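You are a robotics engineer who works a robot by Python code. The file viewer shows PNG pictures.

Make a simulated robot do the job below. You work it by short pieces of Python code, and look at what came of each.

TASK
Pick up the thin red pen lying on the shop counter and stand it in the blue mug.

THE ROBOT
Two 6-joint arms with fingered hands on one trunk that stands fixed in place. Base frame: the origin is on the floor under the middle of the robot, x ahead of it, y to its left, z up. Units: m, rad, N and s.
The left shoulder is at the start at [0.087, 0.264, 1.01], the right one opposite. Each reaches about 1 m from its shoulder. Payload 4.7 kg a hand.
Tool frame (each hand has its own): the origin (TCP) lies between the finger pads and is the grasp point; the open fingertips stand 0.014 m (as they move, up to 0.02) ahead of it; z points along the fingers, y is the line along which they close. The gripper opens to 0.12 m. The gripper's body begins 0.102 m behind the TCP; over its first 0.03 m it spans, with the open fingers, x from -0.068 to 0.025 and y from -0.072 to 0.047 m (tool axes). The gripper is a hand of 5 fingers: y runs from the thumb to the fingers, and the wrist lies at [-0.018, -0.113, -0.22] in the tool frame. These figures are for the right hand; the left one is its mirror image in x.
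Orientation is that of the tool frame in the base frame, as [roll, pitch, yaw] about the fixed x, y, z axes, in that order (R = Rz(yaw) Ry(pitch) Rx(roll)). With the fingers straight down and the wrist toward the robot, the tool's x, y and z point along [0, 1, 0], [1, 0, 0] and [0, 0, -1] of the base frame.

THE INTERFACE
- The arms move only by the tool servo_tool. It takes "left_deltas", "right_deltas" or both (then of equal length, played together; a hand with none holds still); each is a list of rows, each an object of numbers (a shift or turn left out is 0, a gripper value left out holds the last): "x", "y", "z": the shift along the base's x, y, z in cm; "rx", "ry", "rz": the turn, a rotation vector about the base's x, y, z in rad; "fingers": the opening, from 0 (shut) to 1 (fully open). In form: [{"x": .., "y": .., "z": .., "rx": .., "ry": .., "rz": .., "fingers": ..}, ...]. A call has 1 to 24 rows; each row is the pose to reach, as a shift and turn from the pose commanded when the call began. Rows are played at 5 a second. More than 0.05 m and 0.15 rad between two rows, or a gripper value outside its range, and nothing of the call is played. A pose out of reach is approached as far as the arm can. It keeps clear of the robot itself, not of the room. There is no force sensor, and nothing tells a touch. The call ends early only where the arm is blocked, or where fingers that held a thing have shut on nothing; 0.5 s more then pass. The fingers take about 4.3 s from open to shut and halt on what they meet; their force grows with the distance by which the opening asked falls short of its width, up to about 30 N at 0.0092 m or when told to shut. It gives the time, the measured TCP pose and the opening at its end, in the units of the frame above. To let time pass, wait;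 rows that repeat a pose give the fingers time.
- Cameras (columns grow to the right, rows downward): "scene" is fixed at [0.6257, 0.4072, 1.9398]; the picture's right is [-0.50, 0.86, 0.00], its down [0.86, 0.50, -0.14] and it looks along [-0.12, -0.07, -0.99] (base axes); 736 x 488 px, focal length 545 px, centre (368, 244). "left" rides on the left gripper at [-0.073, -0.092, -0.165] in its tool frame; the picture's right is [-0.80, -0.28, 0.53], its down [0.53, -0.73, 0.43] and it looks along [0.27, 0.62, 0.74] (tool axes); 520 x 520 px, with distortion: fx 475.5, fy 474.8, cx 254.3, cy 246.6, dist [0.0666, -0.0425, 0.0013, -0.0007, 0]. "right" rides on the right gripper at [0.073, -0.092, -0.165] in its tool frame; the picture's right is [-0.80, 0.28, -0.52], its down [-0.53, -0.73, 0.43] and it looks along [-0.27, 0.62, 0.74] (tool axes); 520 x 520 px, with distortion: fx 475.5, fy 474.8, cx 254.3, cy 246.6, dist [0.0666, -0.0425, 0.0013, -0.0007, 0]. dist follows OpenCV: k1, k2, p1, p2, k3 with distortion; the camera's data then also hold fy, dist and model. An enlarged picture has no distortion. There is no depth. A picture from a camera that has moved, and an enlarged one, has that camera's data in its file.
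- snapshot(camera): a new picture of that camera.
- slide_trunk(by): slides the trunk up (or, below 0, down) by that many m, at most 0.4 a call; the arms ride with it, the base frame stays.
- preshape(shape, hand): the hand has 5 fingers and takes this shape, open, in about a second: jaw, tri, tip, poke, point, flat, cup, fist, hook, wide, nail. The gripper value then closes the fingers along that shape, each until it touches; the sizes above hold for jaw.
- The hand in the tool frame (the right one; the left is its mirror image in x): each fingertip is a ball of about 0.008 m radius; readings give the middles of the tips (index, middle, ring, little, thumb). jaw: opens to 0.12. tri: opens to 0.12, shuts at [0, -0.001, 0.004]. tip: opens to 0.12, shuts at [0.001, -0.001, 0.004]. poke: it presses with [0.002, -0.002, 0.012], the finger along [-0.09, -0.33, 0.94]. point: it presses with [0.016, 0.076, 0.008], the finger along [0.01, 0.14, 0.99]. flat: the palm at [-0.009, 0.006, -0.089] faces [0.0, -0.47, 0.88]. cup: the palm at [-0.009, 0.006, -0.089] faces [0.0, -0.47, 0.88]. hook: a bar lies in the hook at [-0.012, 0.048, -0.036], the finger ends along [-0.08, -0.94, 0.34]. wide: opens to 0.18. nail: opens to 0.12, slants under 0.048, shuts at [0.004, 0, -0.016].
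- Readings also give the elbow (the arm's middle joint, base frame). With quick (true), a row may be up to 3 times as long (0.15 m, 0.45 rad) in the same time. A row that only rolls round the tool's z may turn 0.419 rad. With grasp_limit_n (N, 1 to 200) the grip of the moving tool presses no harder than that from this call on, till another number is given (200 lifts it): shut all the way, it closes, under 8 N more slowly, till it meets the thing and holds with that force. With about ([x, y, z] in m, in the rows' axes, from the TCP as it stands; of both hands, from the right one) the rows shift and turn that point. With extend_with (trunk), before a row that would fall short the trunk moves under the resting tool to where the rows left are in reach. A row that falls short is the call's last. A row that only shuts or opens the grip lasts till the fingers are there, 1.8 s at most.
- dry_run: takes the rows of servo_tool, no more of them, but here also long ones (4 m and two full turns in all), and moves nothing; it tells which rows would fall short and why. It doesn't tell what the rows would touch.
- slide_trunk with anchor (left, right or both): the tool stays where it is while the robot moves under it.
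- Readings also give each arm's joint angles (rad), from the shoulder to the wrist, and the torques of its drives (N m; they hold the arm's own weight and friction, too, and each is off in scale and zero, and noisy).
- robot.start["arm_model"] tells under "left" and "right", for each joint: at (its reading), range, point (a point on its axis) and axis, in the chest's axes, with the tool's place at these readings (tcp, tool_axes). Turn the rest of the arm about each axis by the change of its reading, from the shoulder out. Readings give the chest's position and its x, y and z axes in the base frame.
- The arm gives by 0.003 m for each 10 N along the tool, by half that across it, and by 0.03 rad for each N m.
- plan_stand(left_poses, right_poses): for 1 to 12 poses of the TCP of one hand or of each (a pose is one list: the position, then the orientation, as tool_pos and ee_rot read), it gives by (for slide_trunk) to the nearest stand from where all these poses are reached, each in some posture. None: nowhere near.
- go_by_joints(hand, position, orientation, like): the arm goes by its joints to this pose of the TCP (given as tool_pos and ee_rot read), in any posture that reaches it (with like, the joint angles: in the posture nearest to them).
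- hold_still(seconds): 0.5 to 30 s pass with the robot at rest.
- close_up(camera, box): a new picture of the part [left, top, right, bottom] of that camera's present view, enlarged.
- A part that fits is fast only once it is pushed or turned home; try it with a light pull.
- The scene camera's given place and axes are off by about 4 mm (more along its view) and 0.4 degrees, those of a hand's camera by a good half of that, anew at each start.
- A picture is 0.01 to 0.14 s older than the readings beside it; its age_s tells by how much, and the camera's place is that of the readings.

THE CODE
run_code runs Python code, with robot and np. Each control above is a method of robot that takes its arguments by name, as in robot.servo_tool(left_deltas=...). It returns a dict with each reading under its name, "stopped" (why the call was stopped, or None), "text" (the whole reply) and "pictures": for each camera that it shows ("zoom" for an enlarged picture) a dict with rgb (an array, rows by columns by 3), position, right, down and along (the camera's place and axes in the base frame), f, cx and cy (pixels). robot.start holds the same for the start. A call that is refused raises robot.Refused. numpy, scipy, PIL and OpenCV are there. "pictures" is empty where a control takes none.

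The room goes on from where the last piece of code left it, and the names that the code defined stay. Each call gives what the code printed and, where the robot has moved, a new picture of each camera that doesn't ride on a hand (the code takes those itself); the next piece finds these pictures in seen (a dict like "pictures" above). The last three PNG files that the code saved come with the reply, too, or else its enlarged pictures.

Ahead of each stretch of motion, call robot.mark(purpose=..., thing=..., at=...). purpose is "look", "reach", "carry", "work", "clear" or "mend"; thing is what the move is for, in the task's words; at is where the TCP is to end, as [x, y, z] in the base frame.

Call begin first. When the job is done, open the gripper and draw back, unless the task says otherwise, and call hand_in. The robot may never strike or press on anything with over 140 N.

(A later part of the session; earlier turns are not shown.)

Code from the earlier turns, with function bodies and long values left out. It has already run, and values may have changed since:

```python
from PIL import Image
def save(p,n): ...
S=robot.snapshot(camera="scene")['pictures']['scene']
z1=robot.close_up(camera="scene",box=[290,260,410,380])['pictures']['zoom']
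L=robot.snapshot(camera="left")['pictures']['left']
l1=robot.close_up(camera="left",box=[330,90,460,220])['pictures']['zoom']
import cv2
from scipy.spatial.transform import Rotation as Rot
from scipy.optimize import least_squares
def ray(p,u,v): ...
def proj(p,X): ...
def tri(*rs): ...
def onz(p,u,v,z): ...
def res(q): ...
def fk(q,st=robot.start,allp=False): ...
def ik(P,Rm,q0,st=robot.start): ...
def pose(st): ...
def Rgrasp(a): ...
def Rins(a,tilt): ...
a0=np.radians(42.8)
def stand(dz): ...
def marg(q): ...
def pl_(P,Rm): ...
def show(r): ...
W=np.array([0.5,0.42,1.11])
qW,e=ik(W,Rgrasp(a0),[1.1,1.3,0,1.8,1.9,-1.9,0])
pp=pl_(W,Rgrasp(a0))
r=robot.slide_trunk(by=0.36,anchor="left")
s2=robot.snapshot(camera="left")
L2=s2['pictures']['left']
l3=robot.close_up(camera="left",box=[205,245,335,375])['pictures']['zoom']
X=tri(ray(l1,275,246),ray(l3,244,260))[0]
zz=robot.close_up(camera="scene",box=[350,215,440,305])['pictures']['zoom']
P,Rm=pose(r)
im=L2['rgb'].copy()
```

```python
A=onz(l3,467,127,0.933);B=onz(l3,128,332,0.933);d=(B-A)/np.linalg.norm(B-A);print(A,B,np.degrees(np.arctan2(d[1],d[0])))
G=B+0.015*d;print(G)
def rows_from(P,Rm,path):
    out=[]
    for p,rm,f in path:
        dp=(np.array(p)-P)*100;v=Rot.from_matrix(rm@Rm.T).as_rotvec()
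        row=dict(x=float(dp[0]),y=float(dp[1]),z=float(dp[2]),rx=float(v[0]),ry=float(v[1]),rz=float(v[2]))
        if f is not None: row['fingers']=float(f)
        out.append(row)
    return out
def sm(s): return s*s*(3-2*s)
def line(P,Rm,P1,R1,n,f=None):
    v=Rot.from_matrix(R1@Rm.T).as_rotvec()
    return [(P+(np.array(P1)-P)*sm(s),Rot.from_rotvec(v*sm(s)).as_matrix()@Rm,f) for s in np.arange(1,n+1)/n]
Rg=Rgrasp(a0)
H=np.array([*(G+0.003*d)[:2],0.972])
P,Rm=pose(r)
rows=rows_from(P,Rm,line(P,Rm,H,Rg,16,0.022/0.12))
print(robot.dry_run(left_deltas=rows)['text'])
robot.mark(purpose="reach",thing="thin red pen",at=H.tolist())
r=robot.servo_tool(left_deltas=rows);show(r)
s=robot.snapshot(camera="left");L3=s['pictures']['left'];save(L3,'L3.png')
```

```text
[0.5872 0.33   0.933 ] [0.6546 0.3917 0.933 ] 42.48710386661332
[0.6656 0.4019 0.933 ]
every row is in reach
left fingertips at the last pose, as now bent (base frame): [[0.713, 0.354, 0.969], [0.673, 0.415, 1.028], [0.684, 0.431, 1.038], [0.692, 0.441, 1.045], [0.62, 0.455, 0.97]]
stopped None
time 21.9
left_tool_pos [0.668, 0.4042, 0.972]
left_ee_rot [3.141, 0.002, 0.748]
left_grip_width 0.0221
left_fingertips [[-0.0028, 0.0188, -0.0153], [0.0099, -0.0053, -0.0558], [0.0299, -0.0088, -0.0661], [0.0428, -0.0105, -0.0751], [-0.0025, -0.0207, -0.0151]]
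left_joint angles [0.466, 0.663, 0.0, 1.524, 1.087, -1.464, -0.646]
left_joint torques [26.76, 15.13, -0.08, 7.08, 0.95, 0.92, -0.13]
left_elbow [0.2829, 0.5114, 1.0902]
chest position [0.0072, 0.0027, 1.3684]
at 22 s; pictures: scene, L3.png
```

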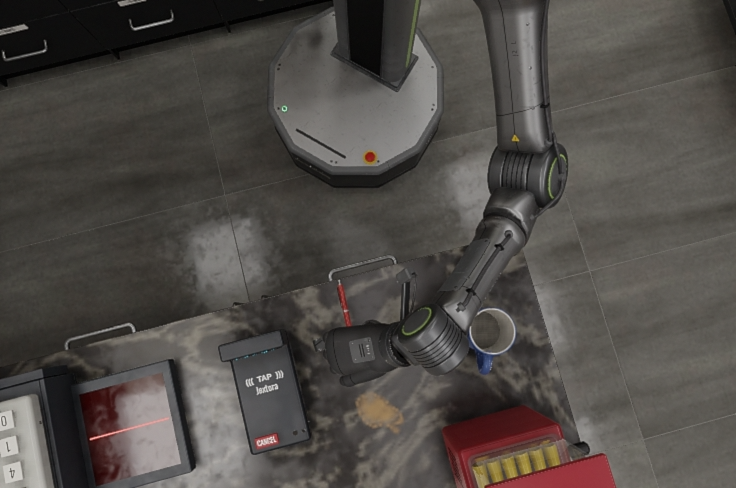

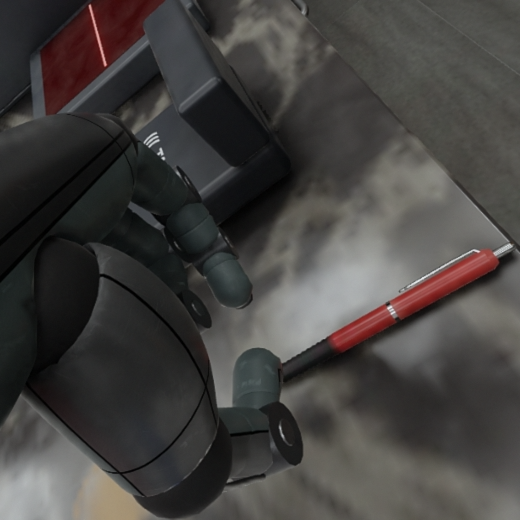

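```python
l4=robot.close_up(camera="left",box=[310,200,520,410])['pictures']['zoom'];save(l4,'l4.png')
l5=robot.close_up(camera="left",box=[180,250,350,420])['pictures']['zoom']
P,Rm=pose(r);im=l5['rgb'].copy()
for i in (0,4):
    X=P+Rm@r['left_fingertips'][i];u=proj(l5,X)[0];cv2.circle(im,(int(u[0]),int(u[1])),int(0.008*l5['f']/((X-l5['position'])@l5['along'])),(255,0,0),1)
Image.fromarray(im).save('l5.png')
```

```text
at 22 s; pictures: l4.png, l5.png
```

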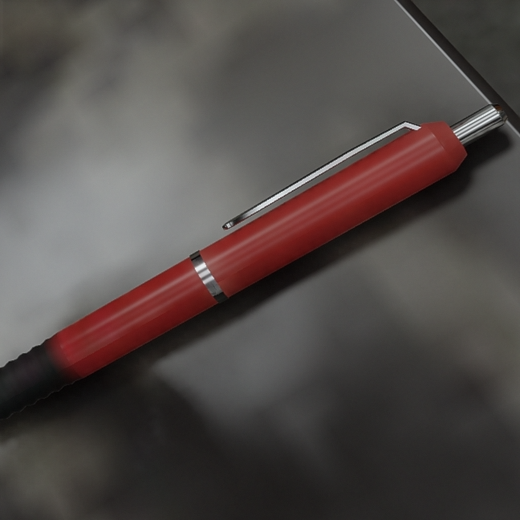

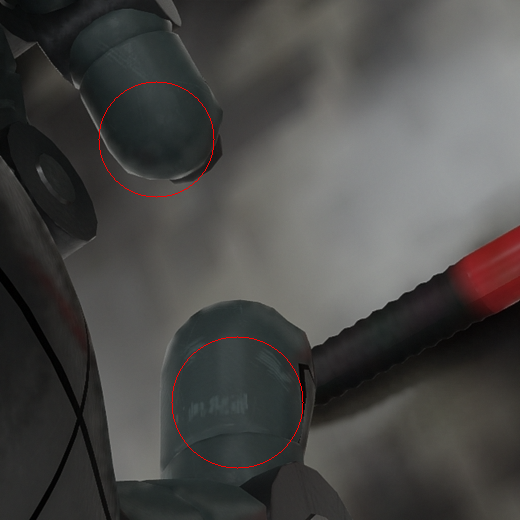

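```python
obs={'button':[(z1,324,81),(l1,474,257),(l3,466,127),(l4,501,113)],
'ring':[(z1,350,207),(l1,276,246),(l3,247,260),(l4,210,276)],
'grip':[(z1,366,279),(l1,180,242),(l3,130,331),(l4,62,360)],
'neck':[(z1,327,99),(l1,441,255),(l3,430,146),(l4,455,137)]}
for n,o in obs.items():
    rs=[ray(*x) for x in o]
    for nm,sel in (('l1l4',[1,3]),('l3l4',[2,3]),('hand',[1,2,3]),('all',[0,1,2,3])):
        X,e=tri(*[rs[i] for i in sel]);print(n,nm,X,np.round(e,4),Rm.T@(X-P))
```

```text
button l1l4 [0.59   0.3296 0.9307] [0.0016 0.0016] [-0.1079  0.0016  0.0415]
button l3l4 [0.591  0.3276 0.9279] [0.0008 0.0008] [-0.1085  0.0037  0.0444]
button hand [0.5899 0.3293 0.9301] [0.0016 0.0007 0.0016] [-0.1081  0.0018  0.0421]
button all [0.5889 0.3277 0.9305] [0.0054 0.0032 0.0015 0.0018] [-0.1099  0.0023  0.0417]
ring l1l4 [0.6288 0.3703 0.9371] [0.0022 0.0022] [-0.0517 -0.0018  0.035 ]
ring l3l4 [0.6319 0.3677 0.9311] [0.0011 0.0011] [-0.0512  0.0022  0.041 ]
ring hand [0.629  0.37   0.9359] [0.0022 0.0009 0.0023] [-0.0518 -0.0014  0.0362]
ring all [0.6306 0.3675 0.933 ] [0.0056 0.0043 0.0017 0.0009] [-0.0522  0.0014  0.0391]
grip l1l4 [0.6521 0.3918 0.9364] [0.0024 0.0024] [-0.0201 -0.0018  0.0356]
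grip l3l4 [0.6548 0.3901 0.9326] [0.0012 0.0012] [-0.0192  0.0013  0.0395]
grip hand [0.6523 0.3917 0.9359] [0.0023 0.0003 0.0025] [-0.02   -0.0016  0.0362]
grip all [0.6543 0.3896 0.9328] [0.0051 0.0042 0.0017 0.0009] [-0.0199  0.0013  0.0392]
neck l1l4 [0.5957 0.336  0.9326] [0.0018 0.0018] [-0.0993  0.0007  0.0396]
neck l3l4 [0.5969 0.3339 0.9298] [0.0008 0.0008] [-0.0999  0.0032  0.0424]
neck hand [0.5956 0.3357 0.9321] [0.0019 0.0006 0.0018] [-0.0996  0.001   0.0401]
neck all [0.5951 0.3337 0.9317] [0.0059 0.0038 0.0015 0.0016] [-0.1013  0.0021  0.0405]
at 22 s; pictures: none, as the robot has not moved
```

```python
Pc,Rc=H.copy(),Rg.copy()
T=H+0.0018*Rg[:,1];T[2]=0.926
robot.mark(purpose="reach",thing="thin red pen",at=[float(T[0]),float(T[1]),0.92])
r=robot.servo_tool(left_deltas=rows_from(Pc,Rc,line(Pc,Rc,T,Rg,7)));Pc=T.copy();show(r)
l6=robot.close_up(camera="left",box=[180,230,370,420])['pictures']['zoom'];save(l6,'l6.png')
l7=robot.close_up(camera="left",box=[290,130,520,360])['pictures']['zoom'];save(l7,'l7.png')
```

```text
stopped None
time 23.7
left_tool_pos [0.6691, 0.4032, 0.9276]
left_ee_rot [3.141, 0.0, 0.748]
left_grip_width 0.0221
left_fingertips [[-0.0028, 0.0188, -0.0153], [0.0099, -0.0053, -0.0558], [0.0299, -0.0088, -0.0661], [0.0428, -0.0105, -0.0751], [-0.0025, -0.0207, -0.0151]]
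left_joint angles [0.44, 0.616, 0.0, 1.45, 1.051, -1.405, -0.728]
left_joint torques [25.73, 15.43, 0.03, 7.77, 1.1, 0.91, -0.14]
left_elbow [0.2799, 0.4964, 1.0736]
chest position [0.0071, 0.0027, 1.3684]
at 24 s; pictures: scene, l6.png, l7.png
```

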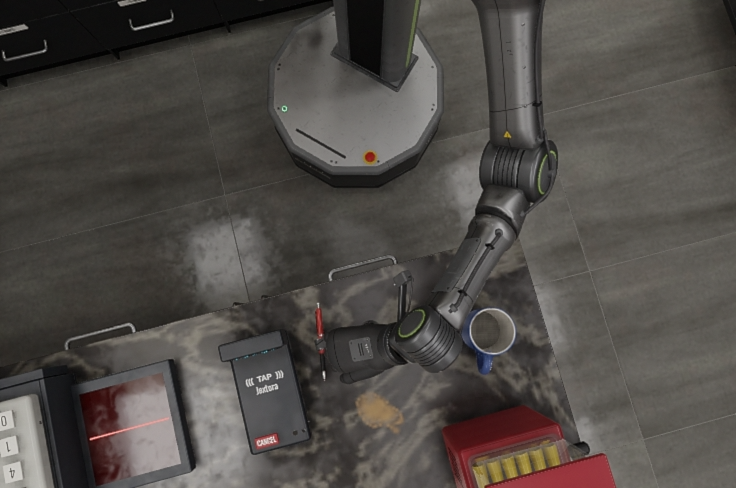

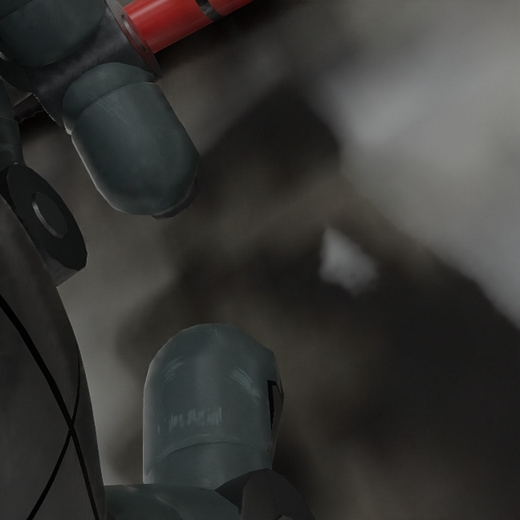

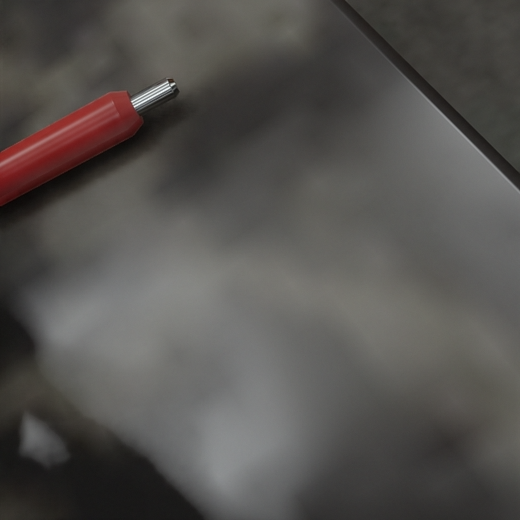

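```python
s=robot.snapshot(camera="left");L4=s['pictures']['left'];save(L4,'L4.png');show(s)
z3=robot.close_up(camera="scene",box=[270,285,390,405])['pictures']['zoom'];save(z3,'z3.png')
```

```text
stopped None
time None
left_tool_pos None
left_ee_rot None
left_grip_width None
left_fingertips None
left_joint angles None
left_joint torques None
left_elbow None
chest position None
at 24 s; pictures: L4.png, z3.png
```

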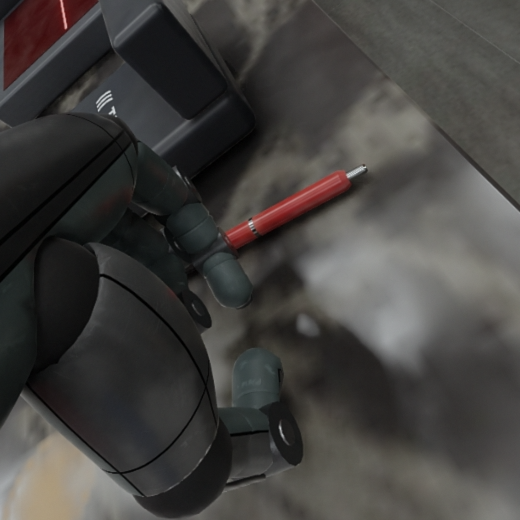

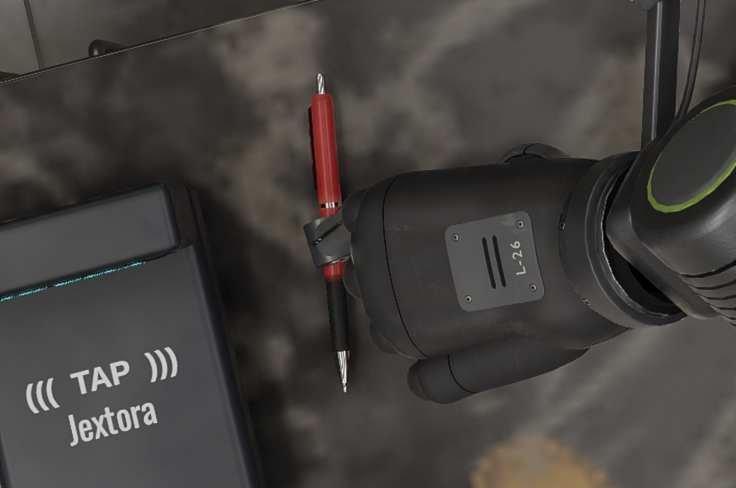

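```python
z4=robot.close_up(camera="scene",box=[205,320,345,460])['pictures']['zoom'];save(z4,'z4.png')
l8=robot.close_up(camera="left",box=[60,0,300,240])['pictures']['zoom'];save(l8,'l8.png')
l9=robot.close_up(camera="left",box=[200,120,380,300])['pictures']['zoom'];save(l9,'l9.png')
```

```text
at 24 s; pictures: z4.png, l8.png, l9.png
```

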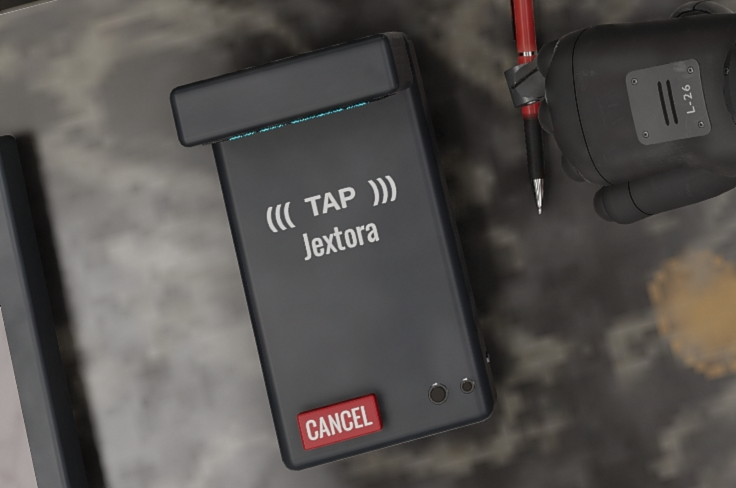

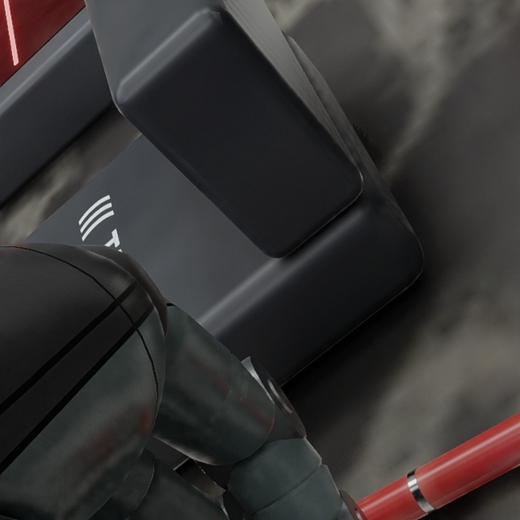

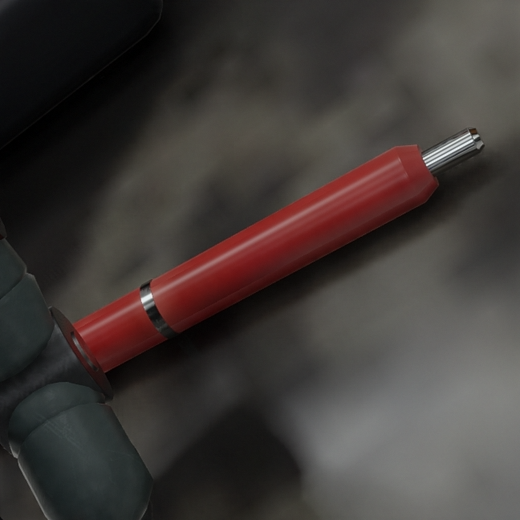

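```python
P,Rm=pose(r)
def tf(X): return Rm.T@(X-P)
for n,a,b in [('button',(z3,320,74),(l9,479,138)),('neck',(z3,321,94),(l9,428,162)),('ring',(z3,330,205),(l9,157,309)),
  ('headtop',(z4,396,88),(l8,120,100)),('headtop2',(z4,383,38),(l8,212,12)),('wave',(z4,281,217),(l8,97,217)),('base',(z4,410,35),(l8,424,268))]:
    X,e=tri(ray(*a),ray(*b));print(n,X,np.round(e,4),tf(X))
for n,b in [('button',(479,138)),('neck',(428,162)),('ring',(157,309))]: X=onz(l9,*b,0.932);print(n,X,tf(X))
A=onz(z3,320,74,0.932);B=onz(z3,345,392,0.932);d=B-A;print(A,B,np.linalg.norm(d),np.degrees(np.arctan2(d[1],d[0])),tf(A),tf(B))
print('old',np.linalg.norm(onz(z1,389.5,389,.932)-onz(z1,324,81,.932)))
for uv in ((420,278),(283,385)): print('termbottom',tf(onz(l8,*uv,0.93)))
for uv in ((425,100),(460,255),(495,405)): print('termedge',tf(onz(z4,*uv,0.95)))
# finger outline in plane x=-0.005
def onx(p,u,v,x):
    o,dd=ray(p,u,v);o=tf(o);dd=Rm.T@dd;return o+dd*(x-o[0])/dd[0]
for n,uv,x in (('pip',(187,183),-0.015),('dip',(226,245),-0.012),('tip',(243,306),-0.003),('thumbip',(286,432),-0.013),('thumbtip',(262,349),-0.003),('midpip',(199,310),0.004)): print(n,onx(L4,*uv,x))
print('knuckle',tf(onz(z3,304,225,0.985)),tf(onz(z3,316,266,0.985)))
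print('cancel',tri(ray(z4,340,421),ray(L,313,32)))
```

```text
button [0.6454 0.3131 0.926 ] [0.0033 0.0033] [-0.0786  0.0499  0.0016]
neck [0.6526 0.3181 0.9266] [0.003 0.003] [-0.07    0.0512  0.001 ]
ring [0.6924 0.3477 0.9283] [0.003 0.003] [-0.0207  0.0566 -0.0007]
headtop [0.7333 0.3058 1.0076] [0.0027 0.0027] [-0.0192  0.1151 -0.0799]
headtop2 [0.7163 0.2877 1.0077] [0.0027 0.0027] [-0.0439  0.1168 -0.0801]
wave [0.823  0.2836 0.956 ] [0.003 0.003] [ 0.0315  0.1923 -0.0283]
base [0.7154 0.2892 0.93  ] [0.0029 0.0029] [-0.0436  0.115  -0.0023]
button [0.6442 0.3195 0.932 ] [-0.0752  0.0444 -0.0044]
neck [0.6511 0.3237 0.932 ] [-0.0673  0.0461 -0.0044]
ring [0.6904 0.352  0.932 ] [-0.0192  0.052  -0.0044]
[0.643  0.3113 0.932 ] [0.7578 0.3929 0.932 ] 0.14091119169021882 35.415140456779284 [-0.0817  0.0496 -0.0044] [ 0.0581  0.0679 -0.0044]
old 0.14090572357196463
termbottom [-0.0388  0.1121 -0.0023]
termbottom [ 0.0053  0.1104 -0.0023]
termedge [-0.0122  0.1117 -0.0223]
termedge [ 0.0674  0.1099 -0.0223]
termedge [ 0.1429  0.1076 -0.0223]
pip [-0.015   0.0512 -0.0491]
dip [-0.012   0.0336 -0.0253]
tip [-0.003   0.0152 -0.0082]
thumbip [-0.013 -0.046 -0.029]
thumbtip [-0.003  -0.0042 -0.0036]
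midpip [ 0.004   0.0079 -0.032 ]
knuckle [-0.018   0.0652 -0.0574] [-0.0001  0.0637 -0.0574]
cancel (array([0.8884, 0.3647, 0.9665]), [np.float64(0.005487222496955937), np.float64(0.005487222496955904)])
at 24 s; pictures: none, as the robot has not moved
```

```python
def crop(p,c,h=30,k=6):
    u,v=c;im=cv2.copyMakeBorder(p['rgb'],h,h,h,h,cv2.BORDER_CONSTANT)[v:v+2*h,u:u+2*h]
    im=cv2.resize(np.clip(im.astype(float)*1.8,0,255).astype(np.uint8),None,fx=k,fy=k,interpolation=cv2.INTER_CUBIC);cv2.drawMarker(im,(h*k+k//2,h*k+k//2),(255,0,0),cv2.MARKER_CROSS,10);return im
edge=[(z1,(200,111)),(z1,(450,47)),(l1,(505,185)),(l1,(420,460)),(l3,(430,48)),(l3,(505,183)),(l4,(410,16)),(l4,(470,82)),(l7,(360,30)),(l7,(500,170))]
Image.fromarray(np.vstack([np.hstack([crop(*e,h=20) for e in edge[i::2]]) for i in (0,1)])).save('e.png')
for z in (0.924,0.927,0.930,0.933):
    print(z,[np.round(tf(onz(p,*c,z))[:2],4).tolist() for p,c in edge])
```

```text
0.924 [[-0.1148, 0.0615], [-0.1183, -0.0567], [-0.1064, 0.0276], [-0.1107, -0.0641], [-0.108, 0.0269], [-0.1101, -0.0134], [-0.1084, 0.0313], [-0.1091, 0.0131], [-0.1074, 0.0379], [-0.1091, -0.0008]]
0.927 [[-0.1145, 0.0612], [-0.118, -0.0566], [-0.1077, 0.0255], [-0.1119, -0.0656], [-0.1086, 0.0248], [-0.1107, -0.0151], [-0.1079, 0.0296], [-0.1086, 0.0116], [-0.1068, 0.0356], [-0.1084, -0.0024]]
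0.93 [[-0.1143, 0.0609], [-0.1178, -0.0566], [-0.109, 0.0235], [-0.1132, -0.0671], [-0.1093, 0.0227], [-0.1114, -0.0169], [-0.1074, 0.0278], [-0.1081, 0.0101], [-0.1061, 0.0333], [-0.1078, -0.0041]]
0.933 [[-0.114, 0.0606], [-0.1175, -0.0565], [-0.1102, 0.0214], [-0.1144, -0.0687], [-0.1099, 0.0206], [-0.112, -0.0187], [-0.107, 0.0261], [-0.1076, 0.0086], [-0.1055, 0.0309], [-0.1071, -0.0057]]
at 24 s; pictures: e.png
```

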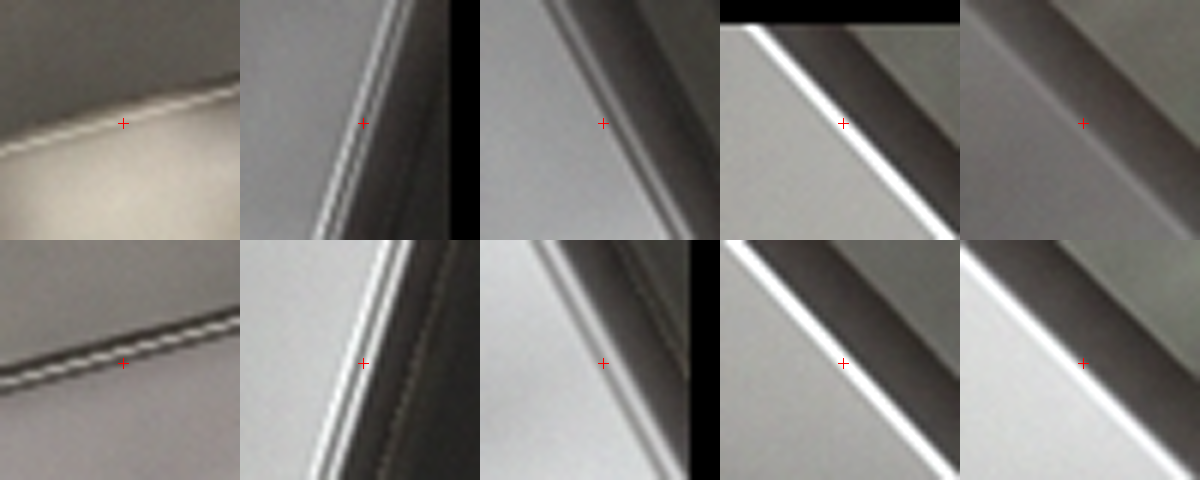

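```python
a1=np.radians(35.3);Rv=Rgrasp(a1);d=Rv[:,0]
G=onz(l9,157,309,0.9315)+0.042*d;print(G)
Rg2=Rv@Rot.from_rotvec([-np.radians(4),0,0]).as_matrix()
c=np.array([-0.003,-0.001,-0.008])
T=G-0.0025*Rv[:,1]-Rg2@c;T[2]=0.929;print(T)
n=12;path=[];v=Rot.from_matrix(Rg2@Rc.T).as_rotvec()
for i in range(1,n+1):
    s=i/n;h=sm(np.clip((s-0.08)/0.7,0,1))
    p=Pc+(T-Pc)*h;p[2]+=0.02*np.sin(np.pi*s)**1.2 if s<1 else 0
    path.append((p,Rot.from_rotvec(v*h).as_matrix()@Rc,None))
robot.mark(purpose="mend",thing="thin red pen",at=T.tolist())
r=robot.servo_tool(left_deltas=rows_from(Pc,Rc,path));Pc,Rc=T.copy(),Rg2.copy();show(r)
L5=robot.snapshot(camera="left")['pictures']['left'];save(L5,'L5.png')
l10=robot.close_up(camera="left",box=[180,160,480,460])['pictures']['zoom'];save(l10,'l10.png')
z5=robot.close_up(camera="scene",box=[260,290,370,400])['pictures']['zoom'];save(z5,'z5.png')
```

```text
[0.7251 0.376  0.9315]
[0.727  0.3785 0.929 ]
stopped None
time 26.7
left_tool_pos [0.7271, 0.3798, 0.9299]
left_ee_rot [3.073, 0.002, 0.615]
left_grip_width 0.0221
left_fingertips [[-0.0028, 0.0188, -0.0153], [0.0099, -0.0053, -0.0558], [0.0299, -0.0088, -0.0661], [0.0428, -0.0105, -0.0751], [-0.0025, -0.0207, -0.0151]]
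left_joint angles [0.592, 0.562, 0.0, 1.189, 1.115, -1.395, -0.967]
left_joint torques [29.77, 14.21, -0.17, 8.66, 1.39, 0.75, -0.12]
left_elbow [0.3383, 0.4668, 1.0959]
chest position [0.0076, 0.0025, 1.3684]
at 27 s; pictures: scene, L5.png, l10.png, z5.png
```

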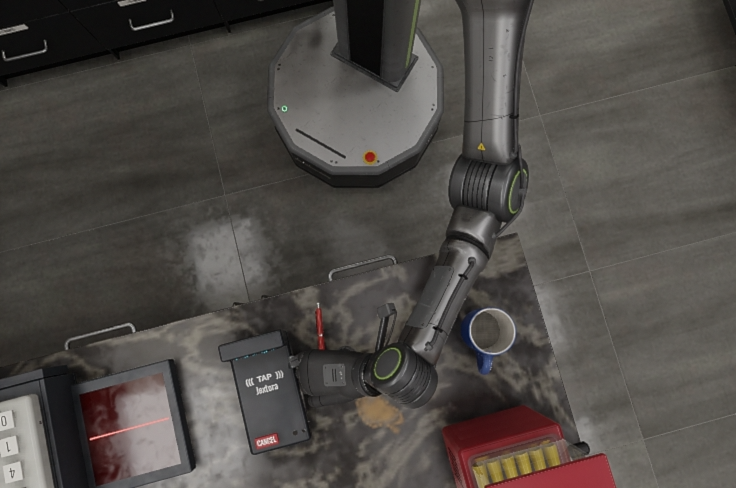

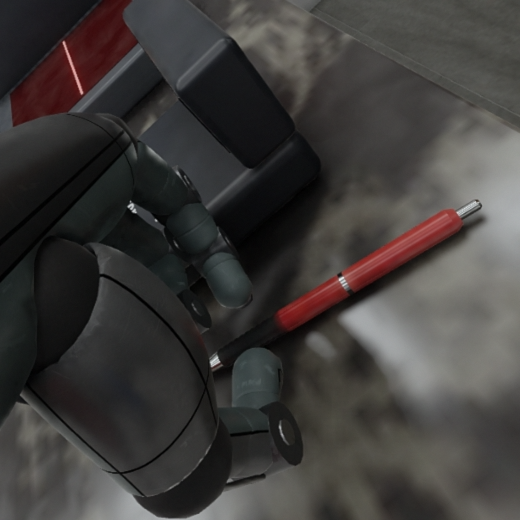

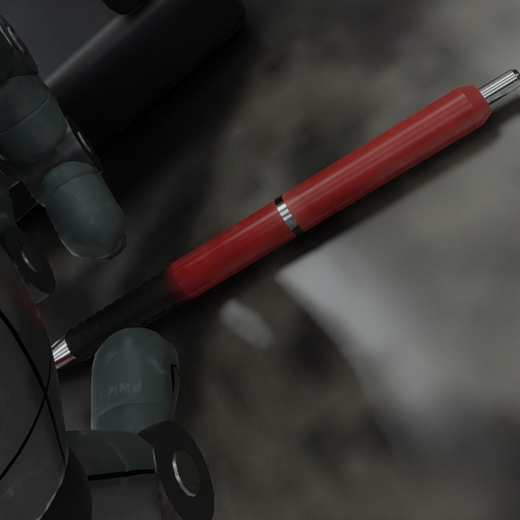

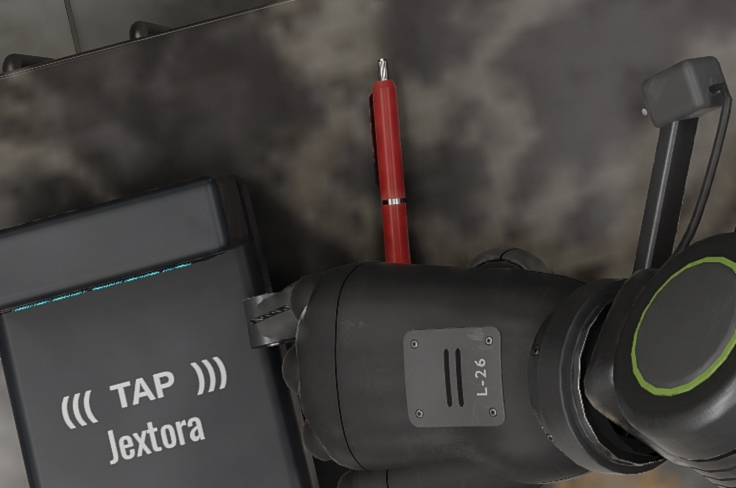

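```python
P,Rm=pose(r)
for n,a,b in [('neck',(l9,428,162),(l10,483,96)),('ring',(l9,158,309),(l10,288,216))]:
    X,e=tri(ray(*a),ray(*b));print(n,X,np.round(e,4),tf(X))
for z in (0.930,0.932,0.934): print(z,[tf(onz(l10,*uv,z)) for uv in ((483,96),(288,216),(178,283),(72,348))])
print(tf(onz(L5,318,180,0.929)),tf(onz(L5,240,243,0.929)))
```

```text
neck [0.6562 0.3186 0.9238] [0. 0.] [-0.0932  0.0086  0.0069]
ring [0.6974 0.3484 0.9237] [0. 0.] [-0.0424  0.0081  0.0069]
0.93 [array([-0.0925,  0.0048,  0.0004]), array([-0.0436,  0.0042,  0.0003]), array([-0.0129,  0.0039,  0.0002]), array([0.0193, 0.0035, 0.0001])]
0.932 [array([-0.0922,  0.0036, -0.0017]), array([-0.0439,  0.0029, -0.0018]), array([-0.0136,  0.0027, -0.0019]), array([ 0.0181,  0.0023, -0.002 ])]
0.934 [array([-0.092 ,  0.0024, -0.0038]), array([-0.0443,  0.0017, -0.0039]), array([-0.0144,  0.0015, -0.004 ]), array([ 0.017 ,  0.0011, -0.0041])]
[-0.0538  0.0632  0.0054] [-0.0054  0.0572  0.0048]
at 27 s; pictures: none, as the robot has not moved
```

```python
l11=robot.close_up(camera="left",box=[200,130,500,430])['pictures']['zoom']
obs2={'button':[(z1,324,81),(l1,474,257),(l3,466,127),(l4,501,113)],
'ring':[(z1,350,207),(l1,276,246),(l3,247,260),(l4,210,276)],
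'grip':[(z1,366,279),(l1,180,242),(l3,130,331),(l4,62,360)],
'neck':[(z1,327,99),(l1,441,255),(l3,430,146),(l4,455,137)],
'tip':[(z1,389.5,389),(l1,45,235)],
'button2':[(z3,320,74),(z5,382.5,58),(l9,479,138),(L5,480,204.5)],
'neck2':[(z3,321,94),(z5,384,81),(l9,428,162),(l10,483,96)],
'ring2':[(z3,330,205),(z5,394,201.5),(l9,160,309),(l10,289,216)],
'cone2':[(z3,343,351),(l10,71,348)],
'grip2':[(z3,335.5,278),(l10,179,283)],
'corner':[(S,516.5,232.5),(L,358,461)],
'wave':[(z4,281,217),(l8,97,217),(L3,151.5,140)],
'cancel':[(z4,340,421),(L,313,32)]}
names=list(obs2)
views=[]
def vid(p):
    for i,v in enumerate(views):
        if np.linalg.norm(v-p['position'])<0.003: return i
    views.append(np.array(p['position']));return len(views)-1
vid(S)
for o in obs2.values():
    for x in o: vid(x[0])
nv=len(views);print(nv)
def corr(p,x):
    i=vid(p);e=x[6*i:6*i+6].copy()
    if i>0: e=e+x[6*nv:6*nv+6]
    C=np.stack([p['right'],p['down'],p['along']],1);C2=C@Rot.from_rotvec(e[3:]).as_matrix()
    q=dict(p);q['position']=p['position']+C@e[:3];q['right'],q['down'],q['along']=C2.T;return q
sig=np.r_[[.003,.003,.006,.005,.005,.005],[.0007]*3+[.002]*3,np.tile([.0007]*3+[.002]*3,nv-2),[.002,.002,.003,.003,.003,.003]]
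def f(x):
    out=list(x[:len(sig)]/sig);X=x[len(sig):].reshape(-1,3)
    for n,Xi in zip(names,X):
        for p,u,v in obs2[n]: out+=list((proj(corr(p,x),Xi)[0]-[u,v])/(1.0 if p['f']<600 or vid(p)==0 else 2.0))
    D=dict(zip(names,X))
    for n in ('ring','grip','neck','tip','button2','neck2','ring2','cone2','grip2'): out.append((D[n][2]-D['button'][2])/0.0005)
    return out
x0=np.r_[np.zeros(len(sig)),np.concatenate([tri(*[ray(*x) for x in obs2[n]])[0] for n in names])]
sol=least_squares(f,x0,x_scale=0.001);xb=sol.x;print(sol.cost,len(sol.fun)-len(xb))
cov=np.sqrt(np.diag(np.linalg.inv(sol.jac.T@sol.jac)))
print(xb[:len(sig)].reshape(-1,6))
for n,Xi,e in zip(names,xb[len(sig):].reshape(-1,3),cov[len(sig):].reshape(-1,3)): print(n,Xi,e,tf(Xi))
```

```text
6
12.145985274753745 52
[[ 0.0008  0.0011 -0.0007 -0.0037  0.0015 -0.0018]
 [ 0.0003  0.0001 -0.0001  0.0001  0.0018  0.0011]
 [ 0.0002 -0.0004  0.0001  0.0015  0.0008 -0.0004]
 [-0.0003  0.0004  0.0001 -0.0015 -0.0001 -0.0001]
 [-0.0002  0.0003 -0.0003  0.0001 -0.0009  0.0003]
 [ 0.0001 -0.0002 -0.      0.0002  0.0002 -0.0004]
 [ 0.0004  0.0011 -0.0019  0.0011  0.0042  0.0012]]
button [0.5896 0.3266 0.9246] [0.0016 0.0016 0.0029] [-0.143  -0.0362  0.0032]
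ring [0.6329 0.3666 0.9246] [0.0017 0.0016 0.0029] [-0.0845 -0.0438  0.0024]
grip [0.6572 0.3892 0.9246] [0.0017 0.0016 0.0029] [-0.0517 -0.0482  0.0021]
neck [0.5962 0.3324 0.9247] [0.0016 0.0016 0.0029] [-0.1343 -0.0371  0.003 ]
tip [0.694  0.4231 0.9244] [0.0019 0.0017 0.0029] [-0.0021 -0.0547  0.0017]
button2 [0.6464 0.3155 0.9245] [0.0017 0.0016 0.0029] [-0.103   0.0056  0.006 ]
neck2 [0.6538 0.3203 0.9247] [0.0017 0.0016 0.0029] [-0.0942  0.0059  0.0058]
ring2 [0.6945 0.3497 0.9246] [0.0018 0.0016 0.0029] [-0.044   0.0054  0.0058]
cone2 [0.7472 0.3878 0.9248] [0.002  0.0017 0.0029] [0.0211 0.0047 0.0054]
grip2 [0.7209 0.3682 0.9244] [0.0019 0.0016 0.0029] [-0.0117  0.0055  0.0059]
corner [0.3417 0.5711 0.9162] [0.002  0.0024 0.0052] [-0.2044 -0.3787 -0.0119]
wave [0.8252 0.2855 0.9551] [0.0022 0.0018 0.0029] [ 0.0257  0.135  -0.016 ]
cancel [0.8934 0.3638 0.9593] [0.0027 0.0019 0.0041] [ 0.1266  0.1108 -0.0222]
at 27 s; pictures: 041_zoom.png
```

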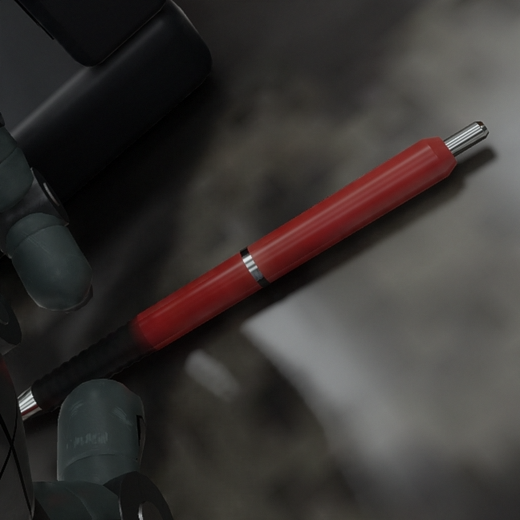

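```python
L5c=corr(L5,xb);print(tf(onz(L5c,318,180,0.922)),tf(onz(L5c,240,243,0.922)),tf(onz(corr(z4,xb),460,255,0.922)))
T=Pc+0.0045*Rv[:,1];T[2]=0.9145
path=[]
for i in range(1,7):
    s=i/6;p=Pc+(T-Pc)*sm(min(1,s*2));p[2]=Pc[2]+(T[2]-Pc[2])*sm(s);path.append((p,Rc,None))
robot.mark(purpose="reach",thing="thin red pen",at=T.tolist())
r=robot.servo_tool(left_deltas=rows_from(Pc,Rc,path));Pc=T.copy();print(T);show(r)
L6=robot.snapshot(camera="left")['pictures']['left']
l12=robot.close_up(camera="left",box=[180,140,480,440])['pictures']['zoom'];save(l12,'l12.png')
l13=robot.close_up(camera="left",box=[190,255,330,395])['pictures']['zoom'];Image.fromarray(np.clip(l13['rgb']*2.0,0,255).astype(np.uint8)).save('l13.png')
```

```text
[-0.0544  0.0682  0.0127] [-0.0038  0.062   0.0122] [0.0563 0.0482 0.0111]
[0.7296 0.3749 0.9145]
stopped None
time 28.2
left_tool_pos [0.7273, 0.376, 0.92]
left_ee_rot [3.057, -0.002, 0.612]
left_grip_width 0.0212
left_fingertips [[-0.0028, 0.0175, -0.0147], [0.0099, -0.0053, -0.0558], [0.0299, -0.0088, -0.0661], [0.0428, -0.0105, -0.0751], [-0.0025, -0.0207, -0.0151]]
left_joint angles [0.588, 0.55, 0.0, 1.162, 1.122, -1.368, -0.998]
left_joint torques [27.67, 10.37, 0.36, 6.91, 0.85, 1.14, -0.12]
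left_elbow [0.3397, 0.4627, 1.0906]
chest position [0.0041, 0.0038, 1.3683]
at 28 s; pictures: scene, l12.png, l13.png
```

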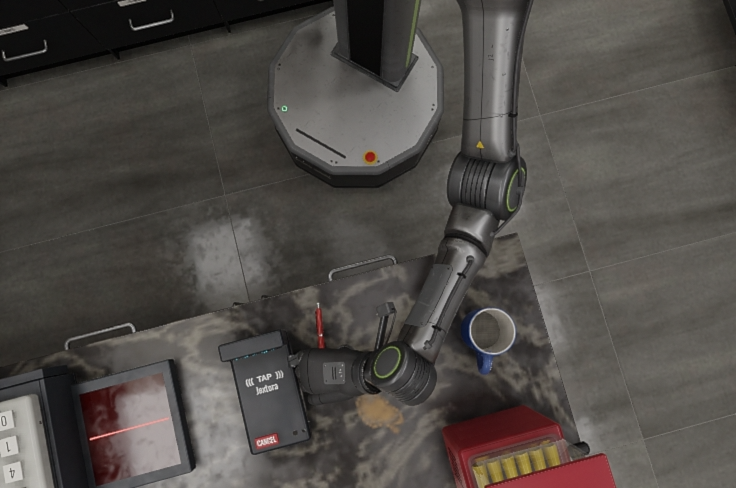

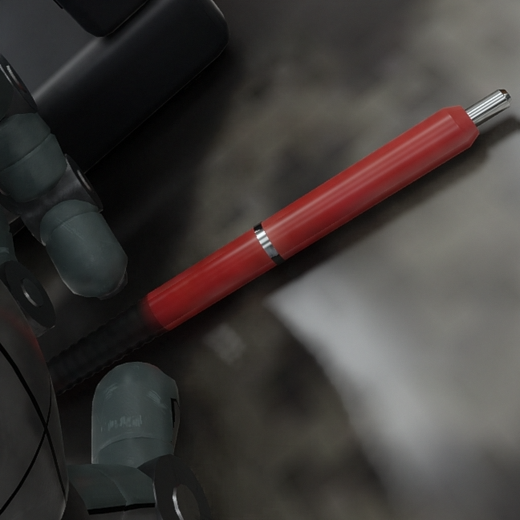

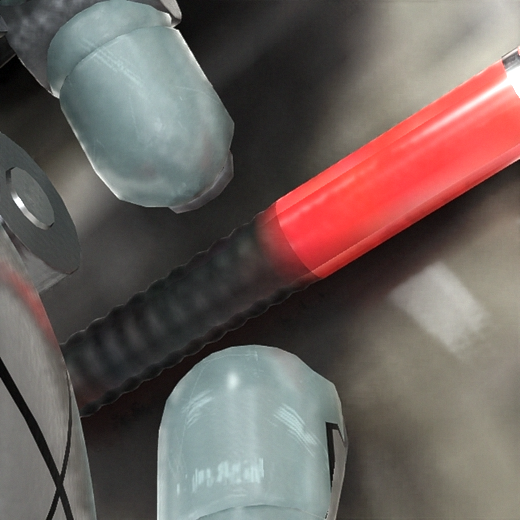

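```python
P,Rm=pose(r)
def hc(p):
    e=xb[6*nv:6*nv+6];C=np.stack([p['right'],p['down'],p['along']],1);C2=C@Rot.from_rotvec(e[3:]).as_matrix()
    q=dict(p);q['position']=p['position']+C@e[:3];q['right'],q['down'],q['along']=C2.T;return q
for z in (0.922,0.9246,0.927): print(z,[(onz(hc(l12),*uv,z),tf(onz(hc(l12),*uv,z))) for uv in ((470,118),(269,243),(155,312))])
q=np.array(r['left_joint angles'])
def jac(pt):
    p,R_=fk(q,r);J=[]
    for i in range(7):
        qq=q.copy();qq[i]+=1e-5;p2,R2=fk(qq,r);J.append((p2+R2@pt-p-R_@pt)/1e-5)
    return np.array(J)
dt=np.array(r['left_joint torques'])-[29.77,14.21,-0.17,8.66,1.39,0.75,-0.12]
w=np.array([1,1,0,2,6,6,6])
for pt in ([-.003,.05,-.037],[-.003,.012,-.006]):
    J=jac(np.array(pt));F=np.linalg.lstsq(-J*w[:,None],dt*w,rcond=None)[0];print(F,Rv.T@F,dt+J@F)
z6=robot.close_up(camera="scene",box=[205,320,345,460])['pictures']['zoom'];save(z6,'z6.png')
l14=robot.close_up(camera="left",box=[120,130,330,340])['pictures']['zoom'];Image.fromarray(np.clip(l14['rgb']*2.0,0,255).astype(np.uint8)).save('l14.png')
```

```text
0.922 [(array([0.6534, 0.3175, 0.922 ]), array([-0.0941,  0.0056, -0.0017])), (array([0.6951, 0.3473, 0.922 ]), array([-0.0428,  0.0051, -0.0017])), (array([0.7218, 0.3658, 0.922 ]), array([-0.0104,  0.0053, -0.0016]))]
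0.9246 [(array([0.6526, 0.3192, 0.9246]), array([-0.0937,  0.004 , -0.0045])), (array([0.6936, 0.3486, 0.9246]), array([-0.0433,  0.0035, -0.0044])), (array([0.7198, 0.3668, 0.9246]), array([-0.0114,  0.0036, -0.0043]))]
0.927 [(array([0.6518, 0.3208, 0.927 ]), array([-0.0934,  0.0024, -0.007 ])), (array([0.6922, 0.3497, 0.927 ]), array([-0.0438,  0.0019, -0.007 ])), (array([0.718 , 0.3676, 0.927 ]), array([-0.0124,  0.0021, -0.0069]))]
[-5.1147  4.1382  7.6906] [-1.783  -6.333  -7.6906] [-0.1409  0.1575  0.53   -0.1575  0.0416  0.0184 -0.0269]
[-4.2147  2.9847  8.1646] [-1.715  -4.8714 -8.1646] [ 0.4725 -0.2718  0.53    0.0053 -0.0518 -0.0242  0.0861]
at 28 s; pictures: z6.png, l14.png
```

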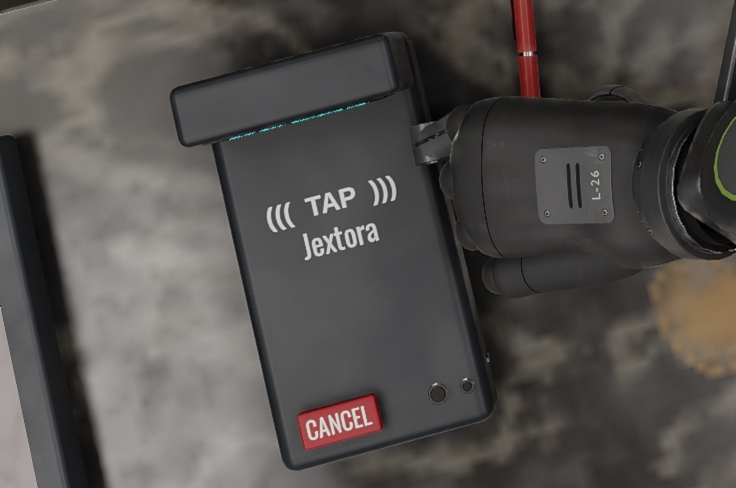

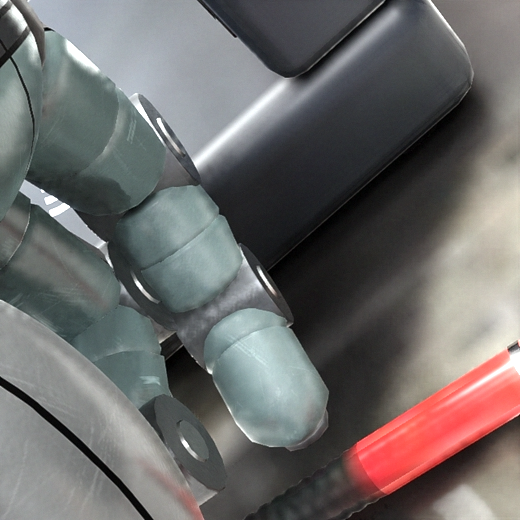

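```python
T=Pc-0.011*Rv[:,1];T[2]=0.9135
Rg3=Rot.from_rotvec([0,0,np.radians(3)]).as_matrix()@Rc
path=line(Pc,Rc,T,Rg3,7)
for (p,_,_),dz in zip(path,[.003,.004,.004,.003,.002,.001,0]): p[2]+=dz
robot.mark(purpose="mend",thing="thin red pen",at=T.tolist())
r=robot.servo_tool(left_deltas=rows_from(Pc,Rc,path));Pc,Rc=T.copy(),Rg3.copy();print(T,Rot.from_matrix(Rc).as_euler('xyz'));show(r)
l12=robot.close_up(camera="left",box=[180,140,480,440])['pictures']['zoom'];save(l12,'l12.png')
l13=robot.close_up(camera="left",box=[190,255,330,395])['pictures']['zoom'];Image.fromarray(np.clip(l13['rgb']*2.0,0,255).astype(np.uint8)).save('l13.png')
z6=robot.close_up(camera="scene",box=[260,290,370,400])['pictures']['zoom'];save(z6,'z6.png')
```

```text
[0.7233 0.3838 0.9135] [3.0718 0.     0.6685]
stopped None
time 29.9
left_tool_pos [0.7218, 0.3847, 0.9138]
left_ee_rot [3.074, 0.002, 0.665]
left_grip_width 0.0238
left_fingertips [[-0.0028, 0.0215, -0.0138], [0.0097, -0.0037, -0.0557], [0.0299, -0.0088, -0.0661], [0.0428, -0.0105, -0.0751], [-0.0028, -0.0191, -0.0158]]
left_joint angles [0.56, 0.559, 0.0, 1.199, 1.1, -1.351, -0.939]
left_joint torques [28.57, 15.25, 0.22, 7.81, 1.16, 0.67, -0.18]
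left_elbow [0.3291, 0.4662, 1.0859]
chest position [0.0063, 0.0021, 1.3689]
at 30 s; pictures: scene, l12.png, l13.png, z6.png
```

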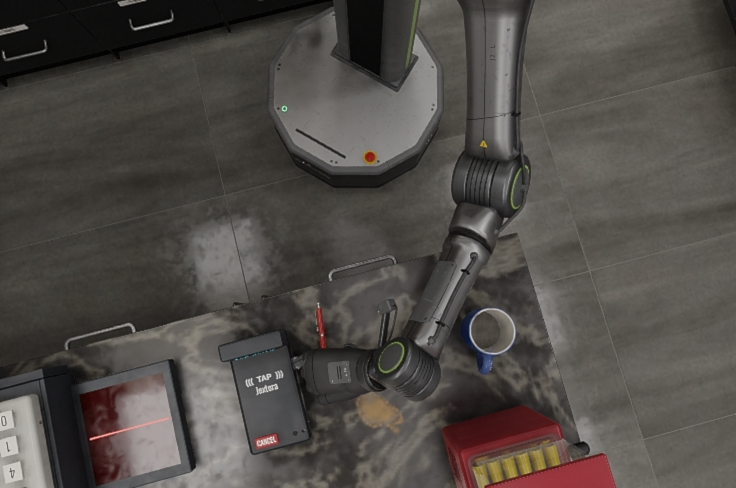

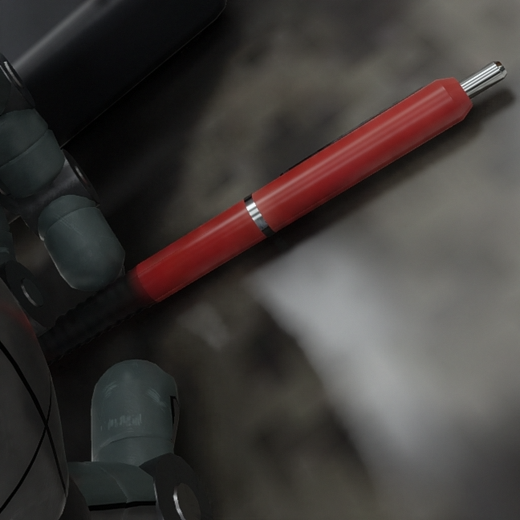

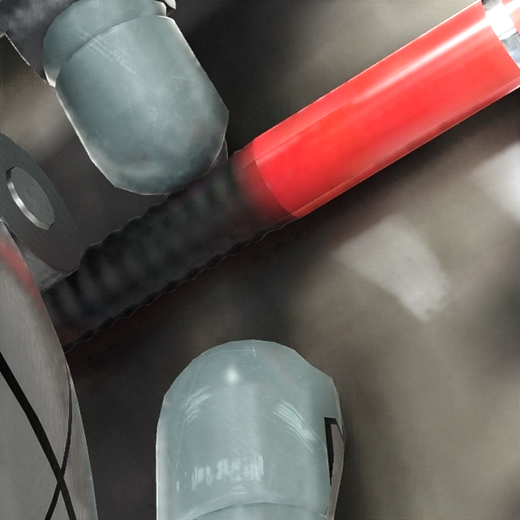

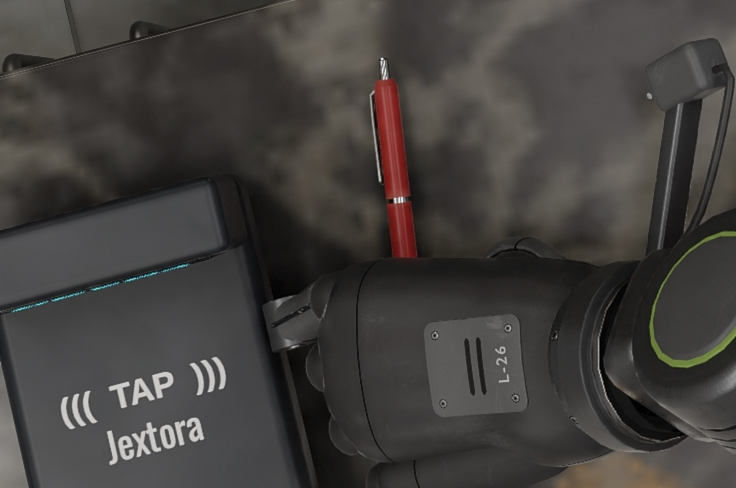

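```python
robot.mark(purpose="reach",thing="thin red pen",at=Pc.tolist())
r=robot.servo_tool(left_deltas=[dict(fingers=0.0)],grasp_limit_n=5);show(r)
l12=robot.close_up(camera="left",box=[180,140,500,460])['pictures']['zoom'];save(l12,'l12.png')
l13=robot.close_up(camera="left",box=[190,255,330,395])['pictures']['zoom'];Image.fromarray(np.clip(l13['rgb']*2.0,0,255).astype(np.uint8)).save('l13.png')
```

```text
stopped None
time 31.8
left_tool_pos [0.7229, 0.3852, 0.9129]
left_ee_rot [3.074, 0.002, 0.665]
left_grip_width 0.003
left_fingertips [[-0.0039, 0.0076, -0.0154], [0.0099, -0.0043, -0.0646], [0.0292, -0.0085, -0.0748], [0.0431, -0.0088, -0.0809], [-0.0034, -0.0139, -0.0163]]
left_joint angles [0.56, 0.559, 0.0, 1.197, 1.1, -1.351, -0.941]
left_joint torques [29.2, 15.15, -0.08, 8.11, 1.3, 0.54, -0.13]
left_elbow [0.3291, 0.4662, 1.0859]
chest position [0.0064, 0.0022, 1.3689]
at 32 s; pictures: scene, l12.png, l13.png
```

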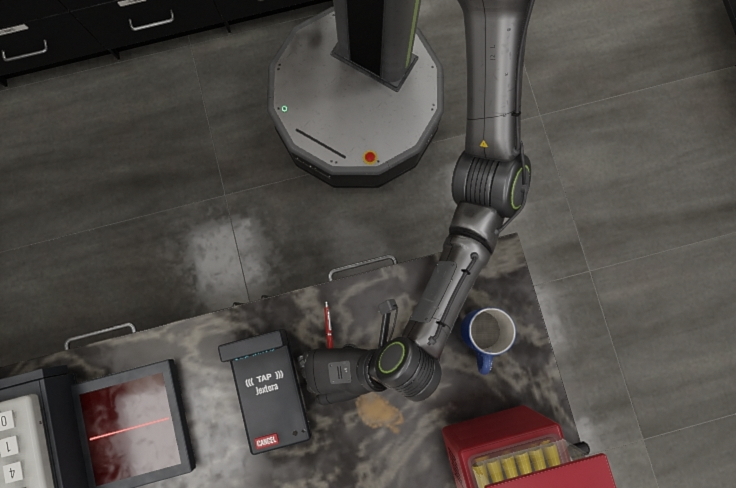

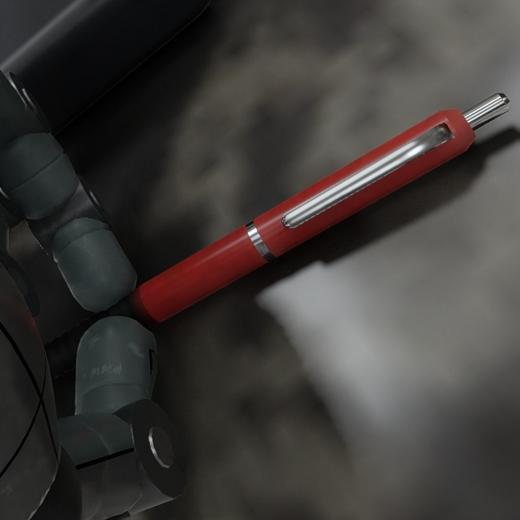

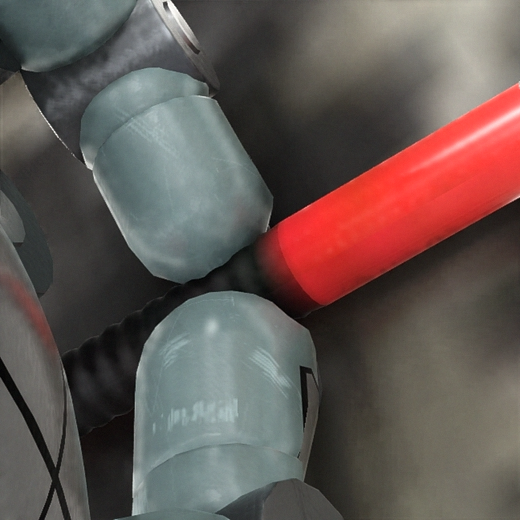

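```python
T=Pc+[0,0,0.04]
robot.mark(purpose="carry",thing="thin red pen",at=T.tolist())
r=robot.servo_tool(left_deltas=[dict(z=z) for z in (0.4,1.1,1.9,2.7,3.5,4.0)]);Pc=T.copy();show(r)
L7=robot.snapshot(camera="left")['pictures']['left'];save(L7,'L7.png')
l13=robot.close_up(camera="left",box=[190,255,330,395])['pictures']['zoom'];Image.fromarray(np.clip(l13['rgb']*2.0,0,255).astype(np.uint8)).save('l13.png')
z7=robot.close_up(camera="scene",box=[270,285,390,405])['pictures']['zoom'];save(z7,'z7.png')
```

```text
stopped None
time 33.5
left_tool_pos [0.7226, 0.3838, 0.9535]
left_ee_rot [3.074, 0.0, 0.665]
left_grip_width 0.003
left_fingertips [[-0.0039, 0.0076, -0.0154], [0.0106, -0.003, -0.0667], [0.0297, -0.0071, -0.0766], [0.0435, -0.0078, -0.082], [-0.0034, -0.0139, -0.0163]]
left_joint angles [0.579, 0.59, 0.0, 1.274, 1.112, -1.405, -0.862]
left_joint torques [30.7, 16.07, -0.24, 8.13, 1.55, 0.67, -0.08]
left_elbow [0.3354, 0.4753, 1.1016]
chest position [0.0064, 0.0023, 1.3689]
at 34 s; pictures: scene, L7.png, l13.png, z7.png
```

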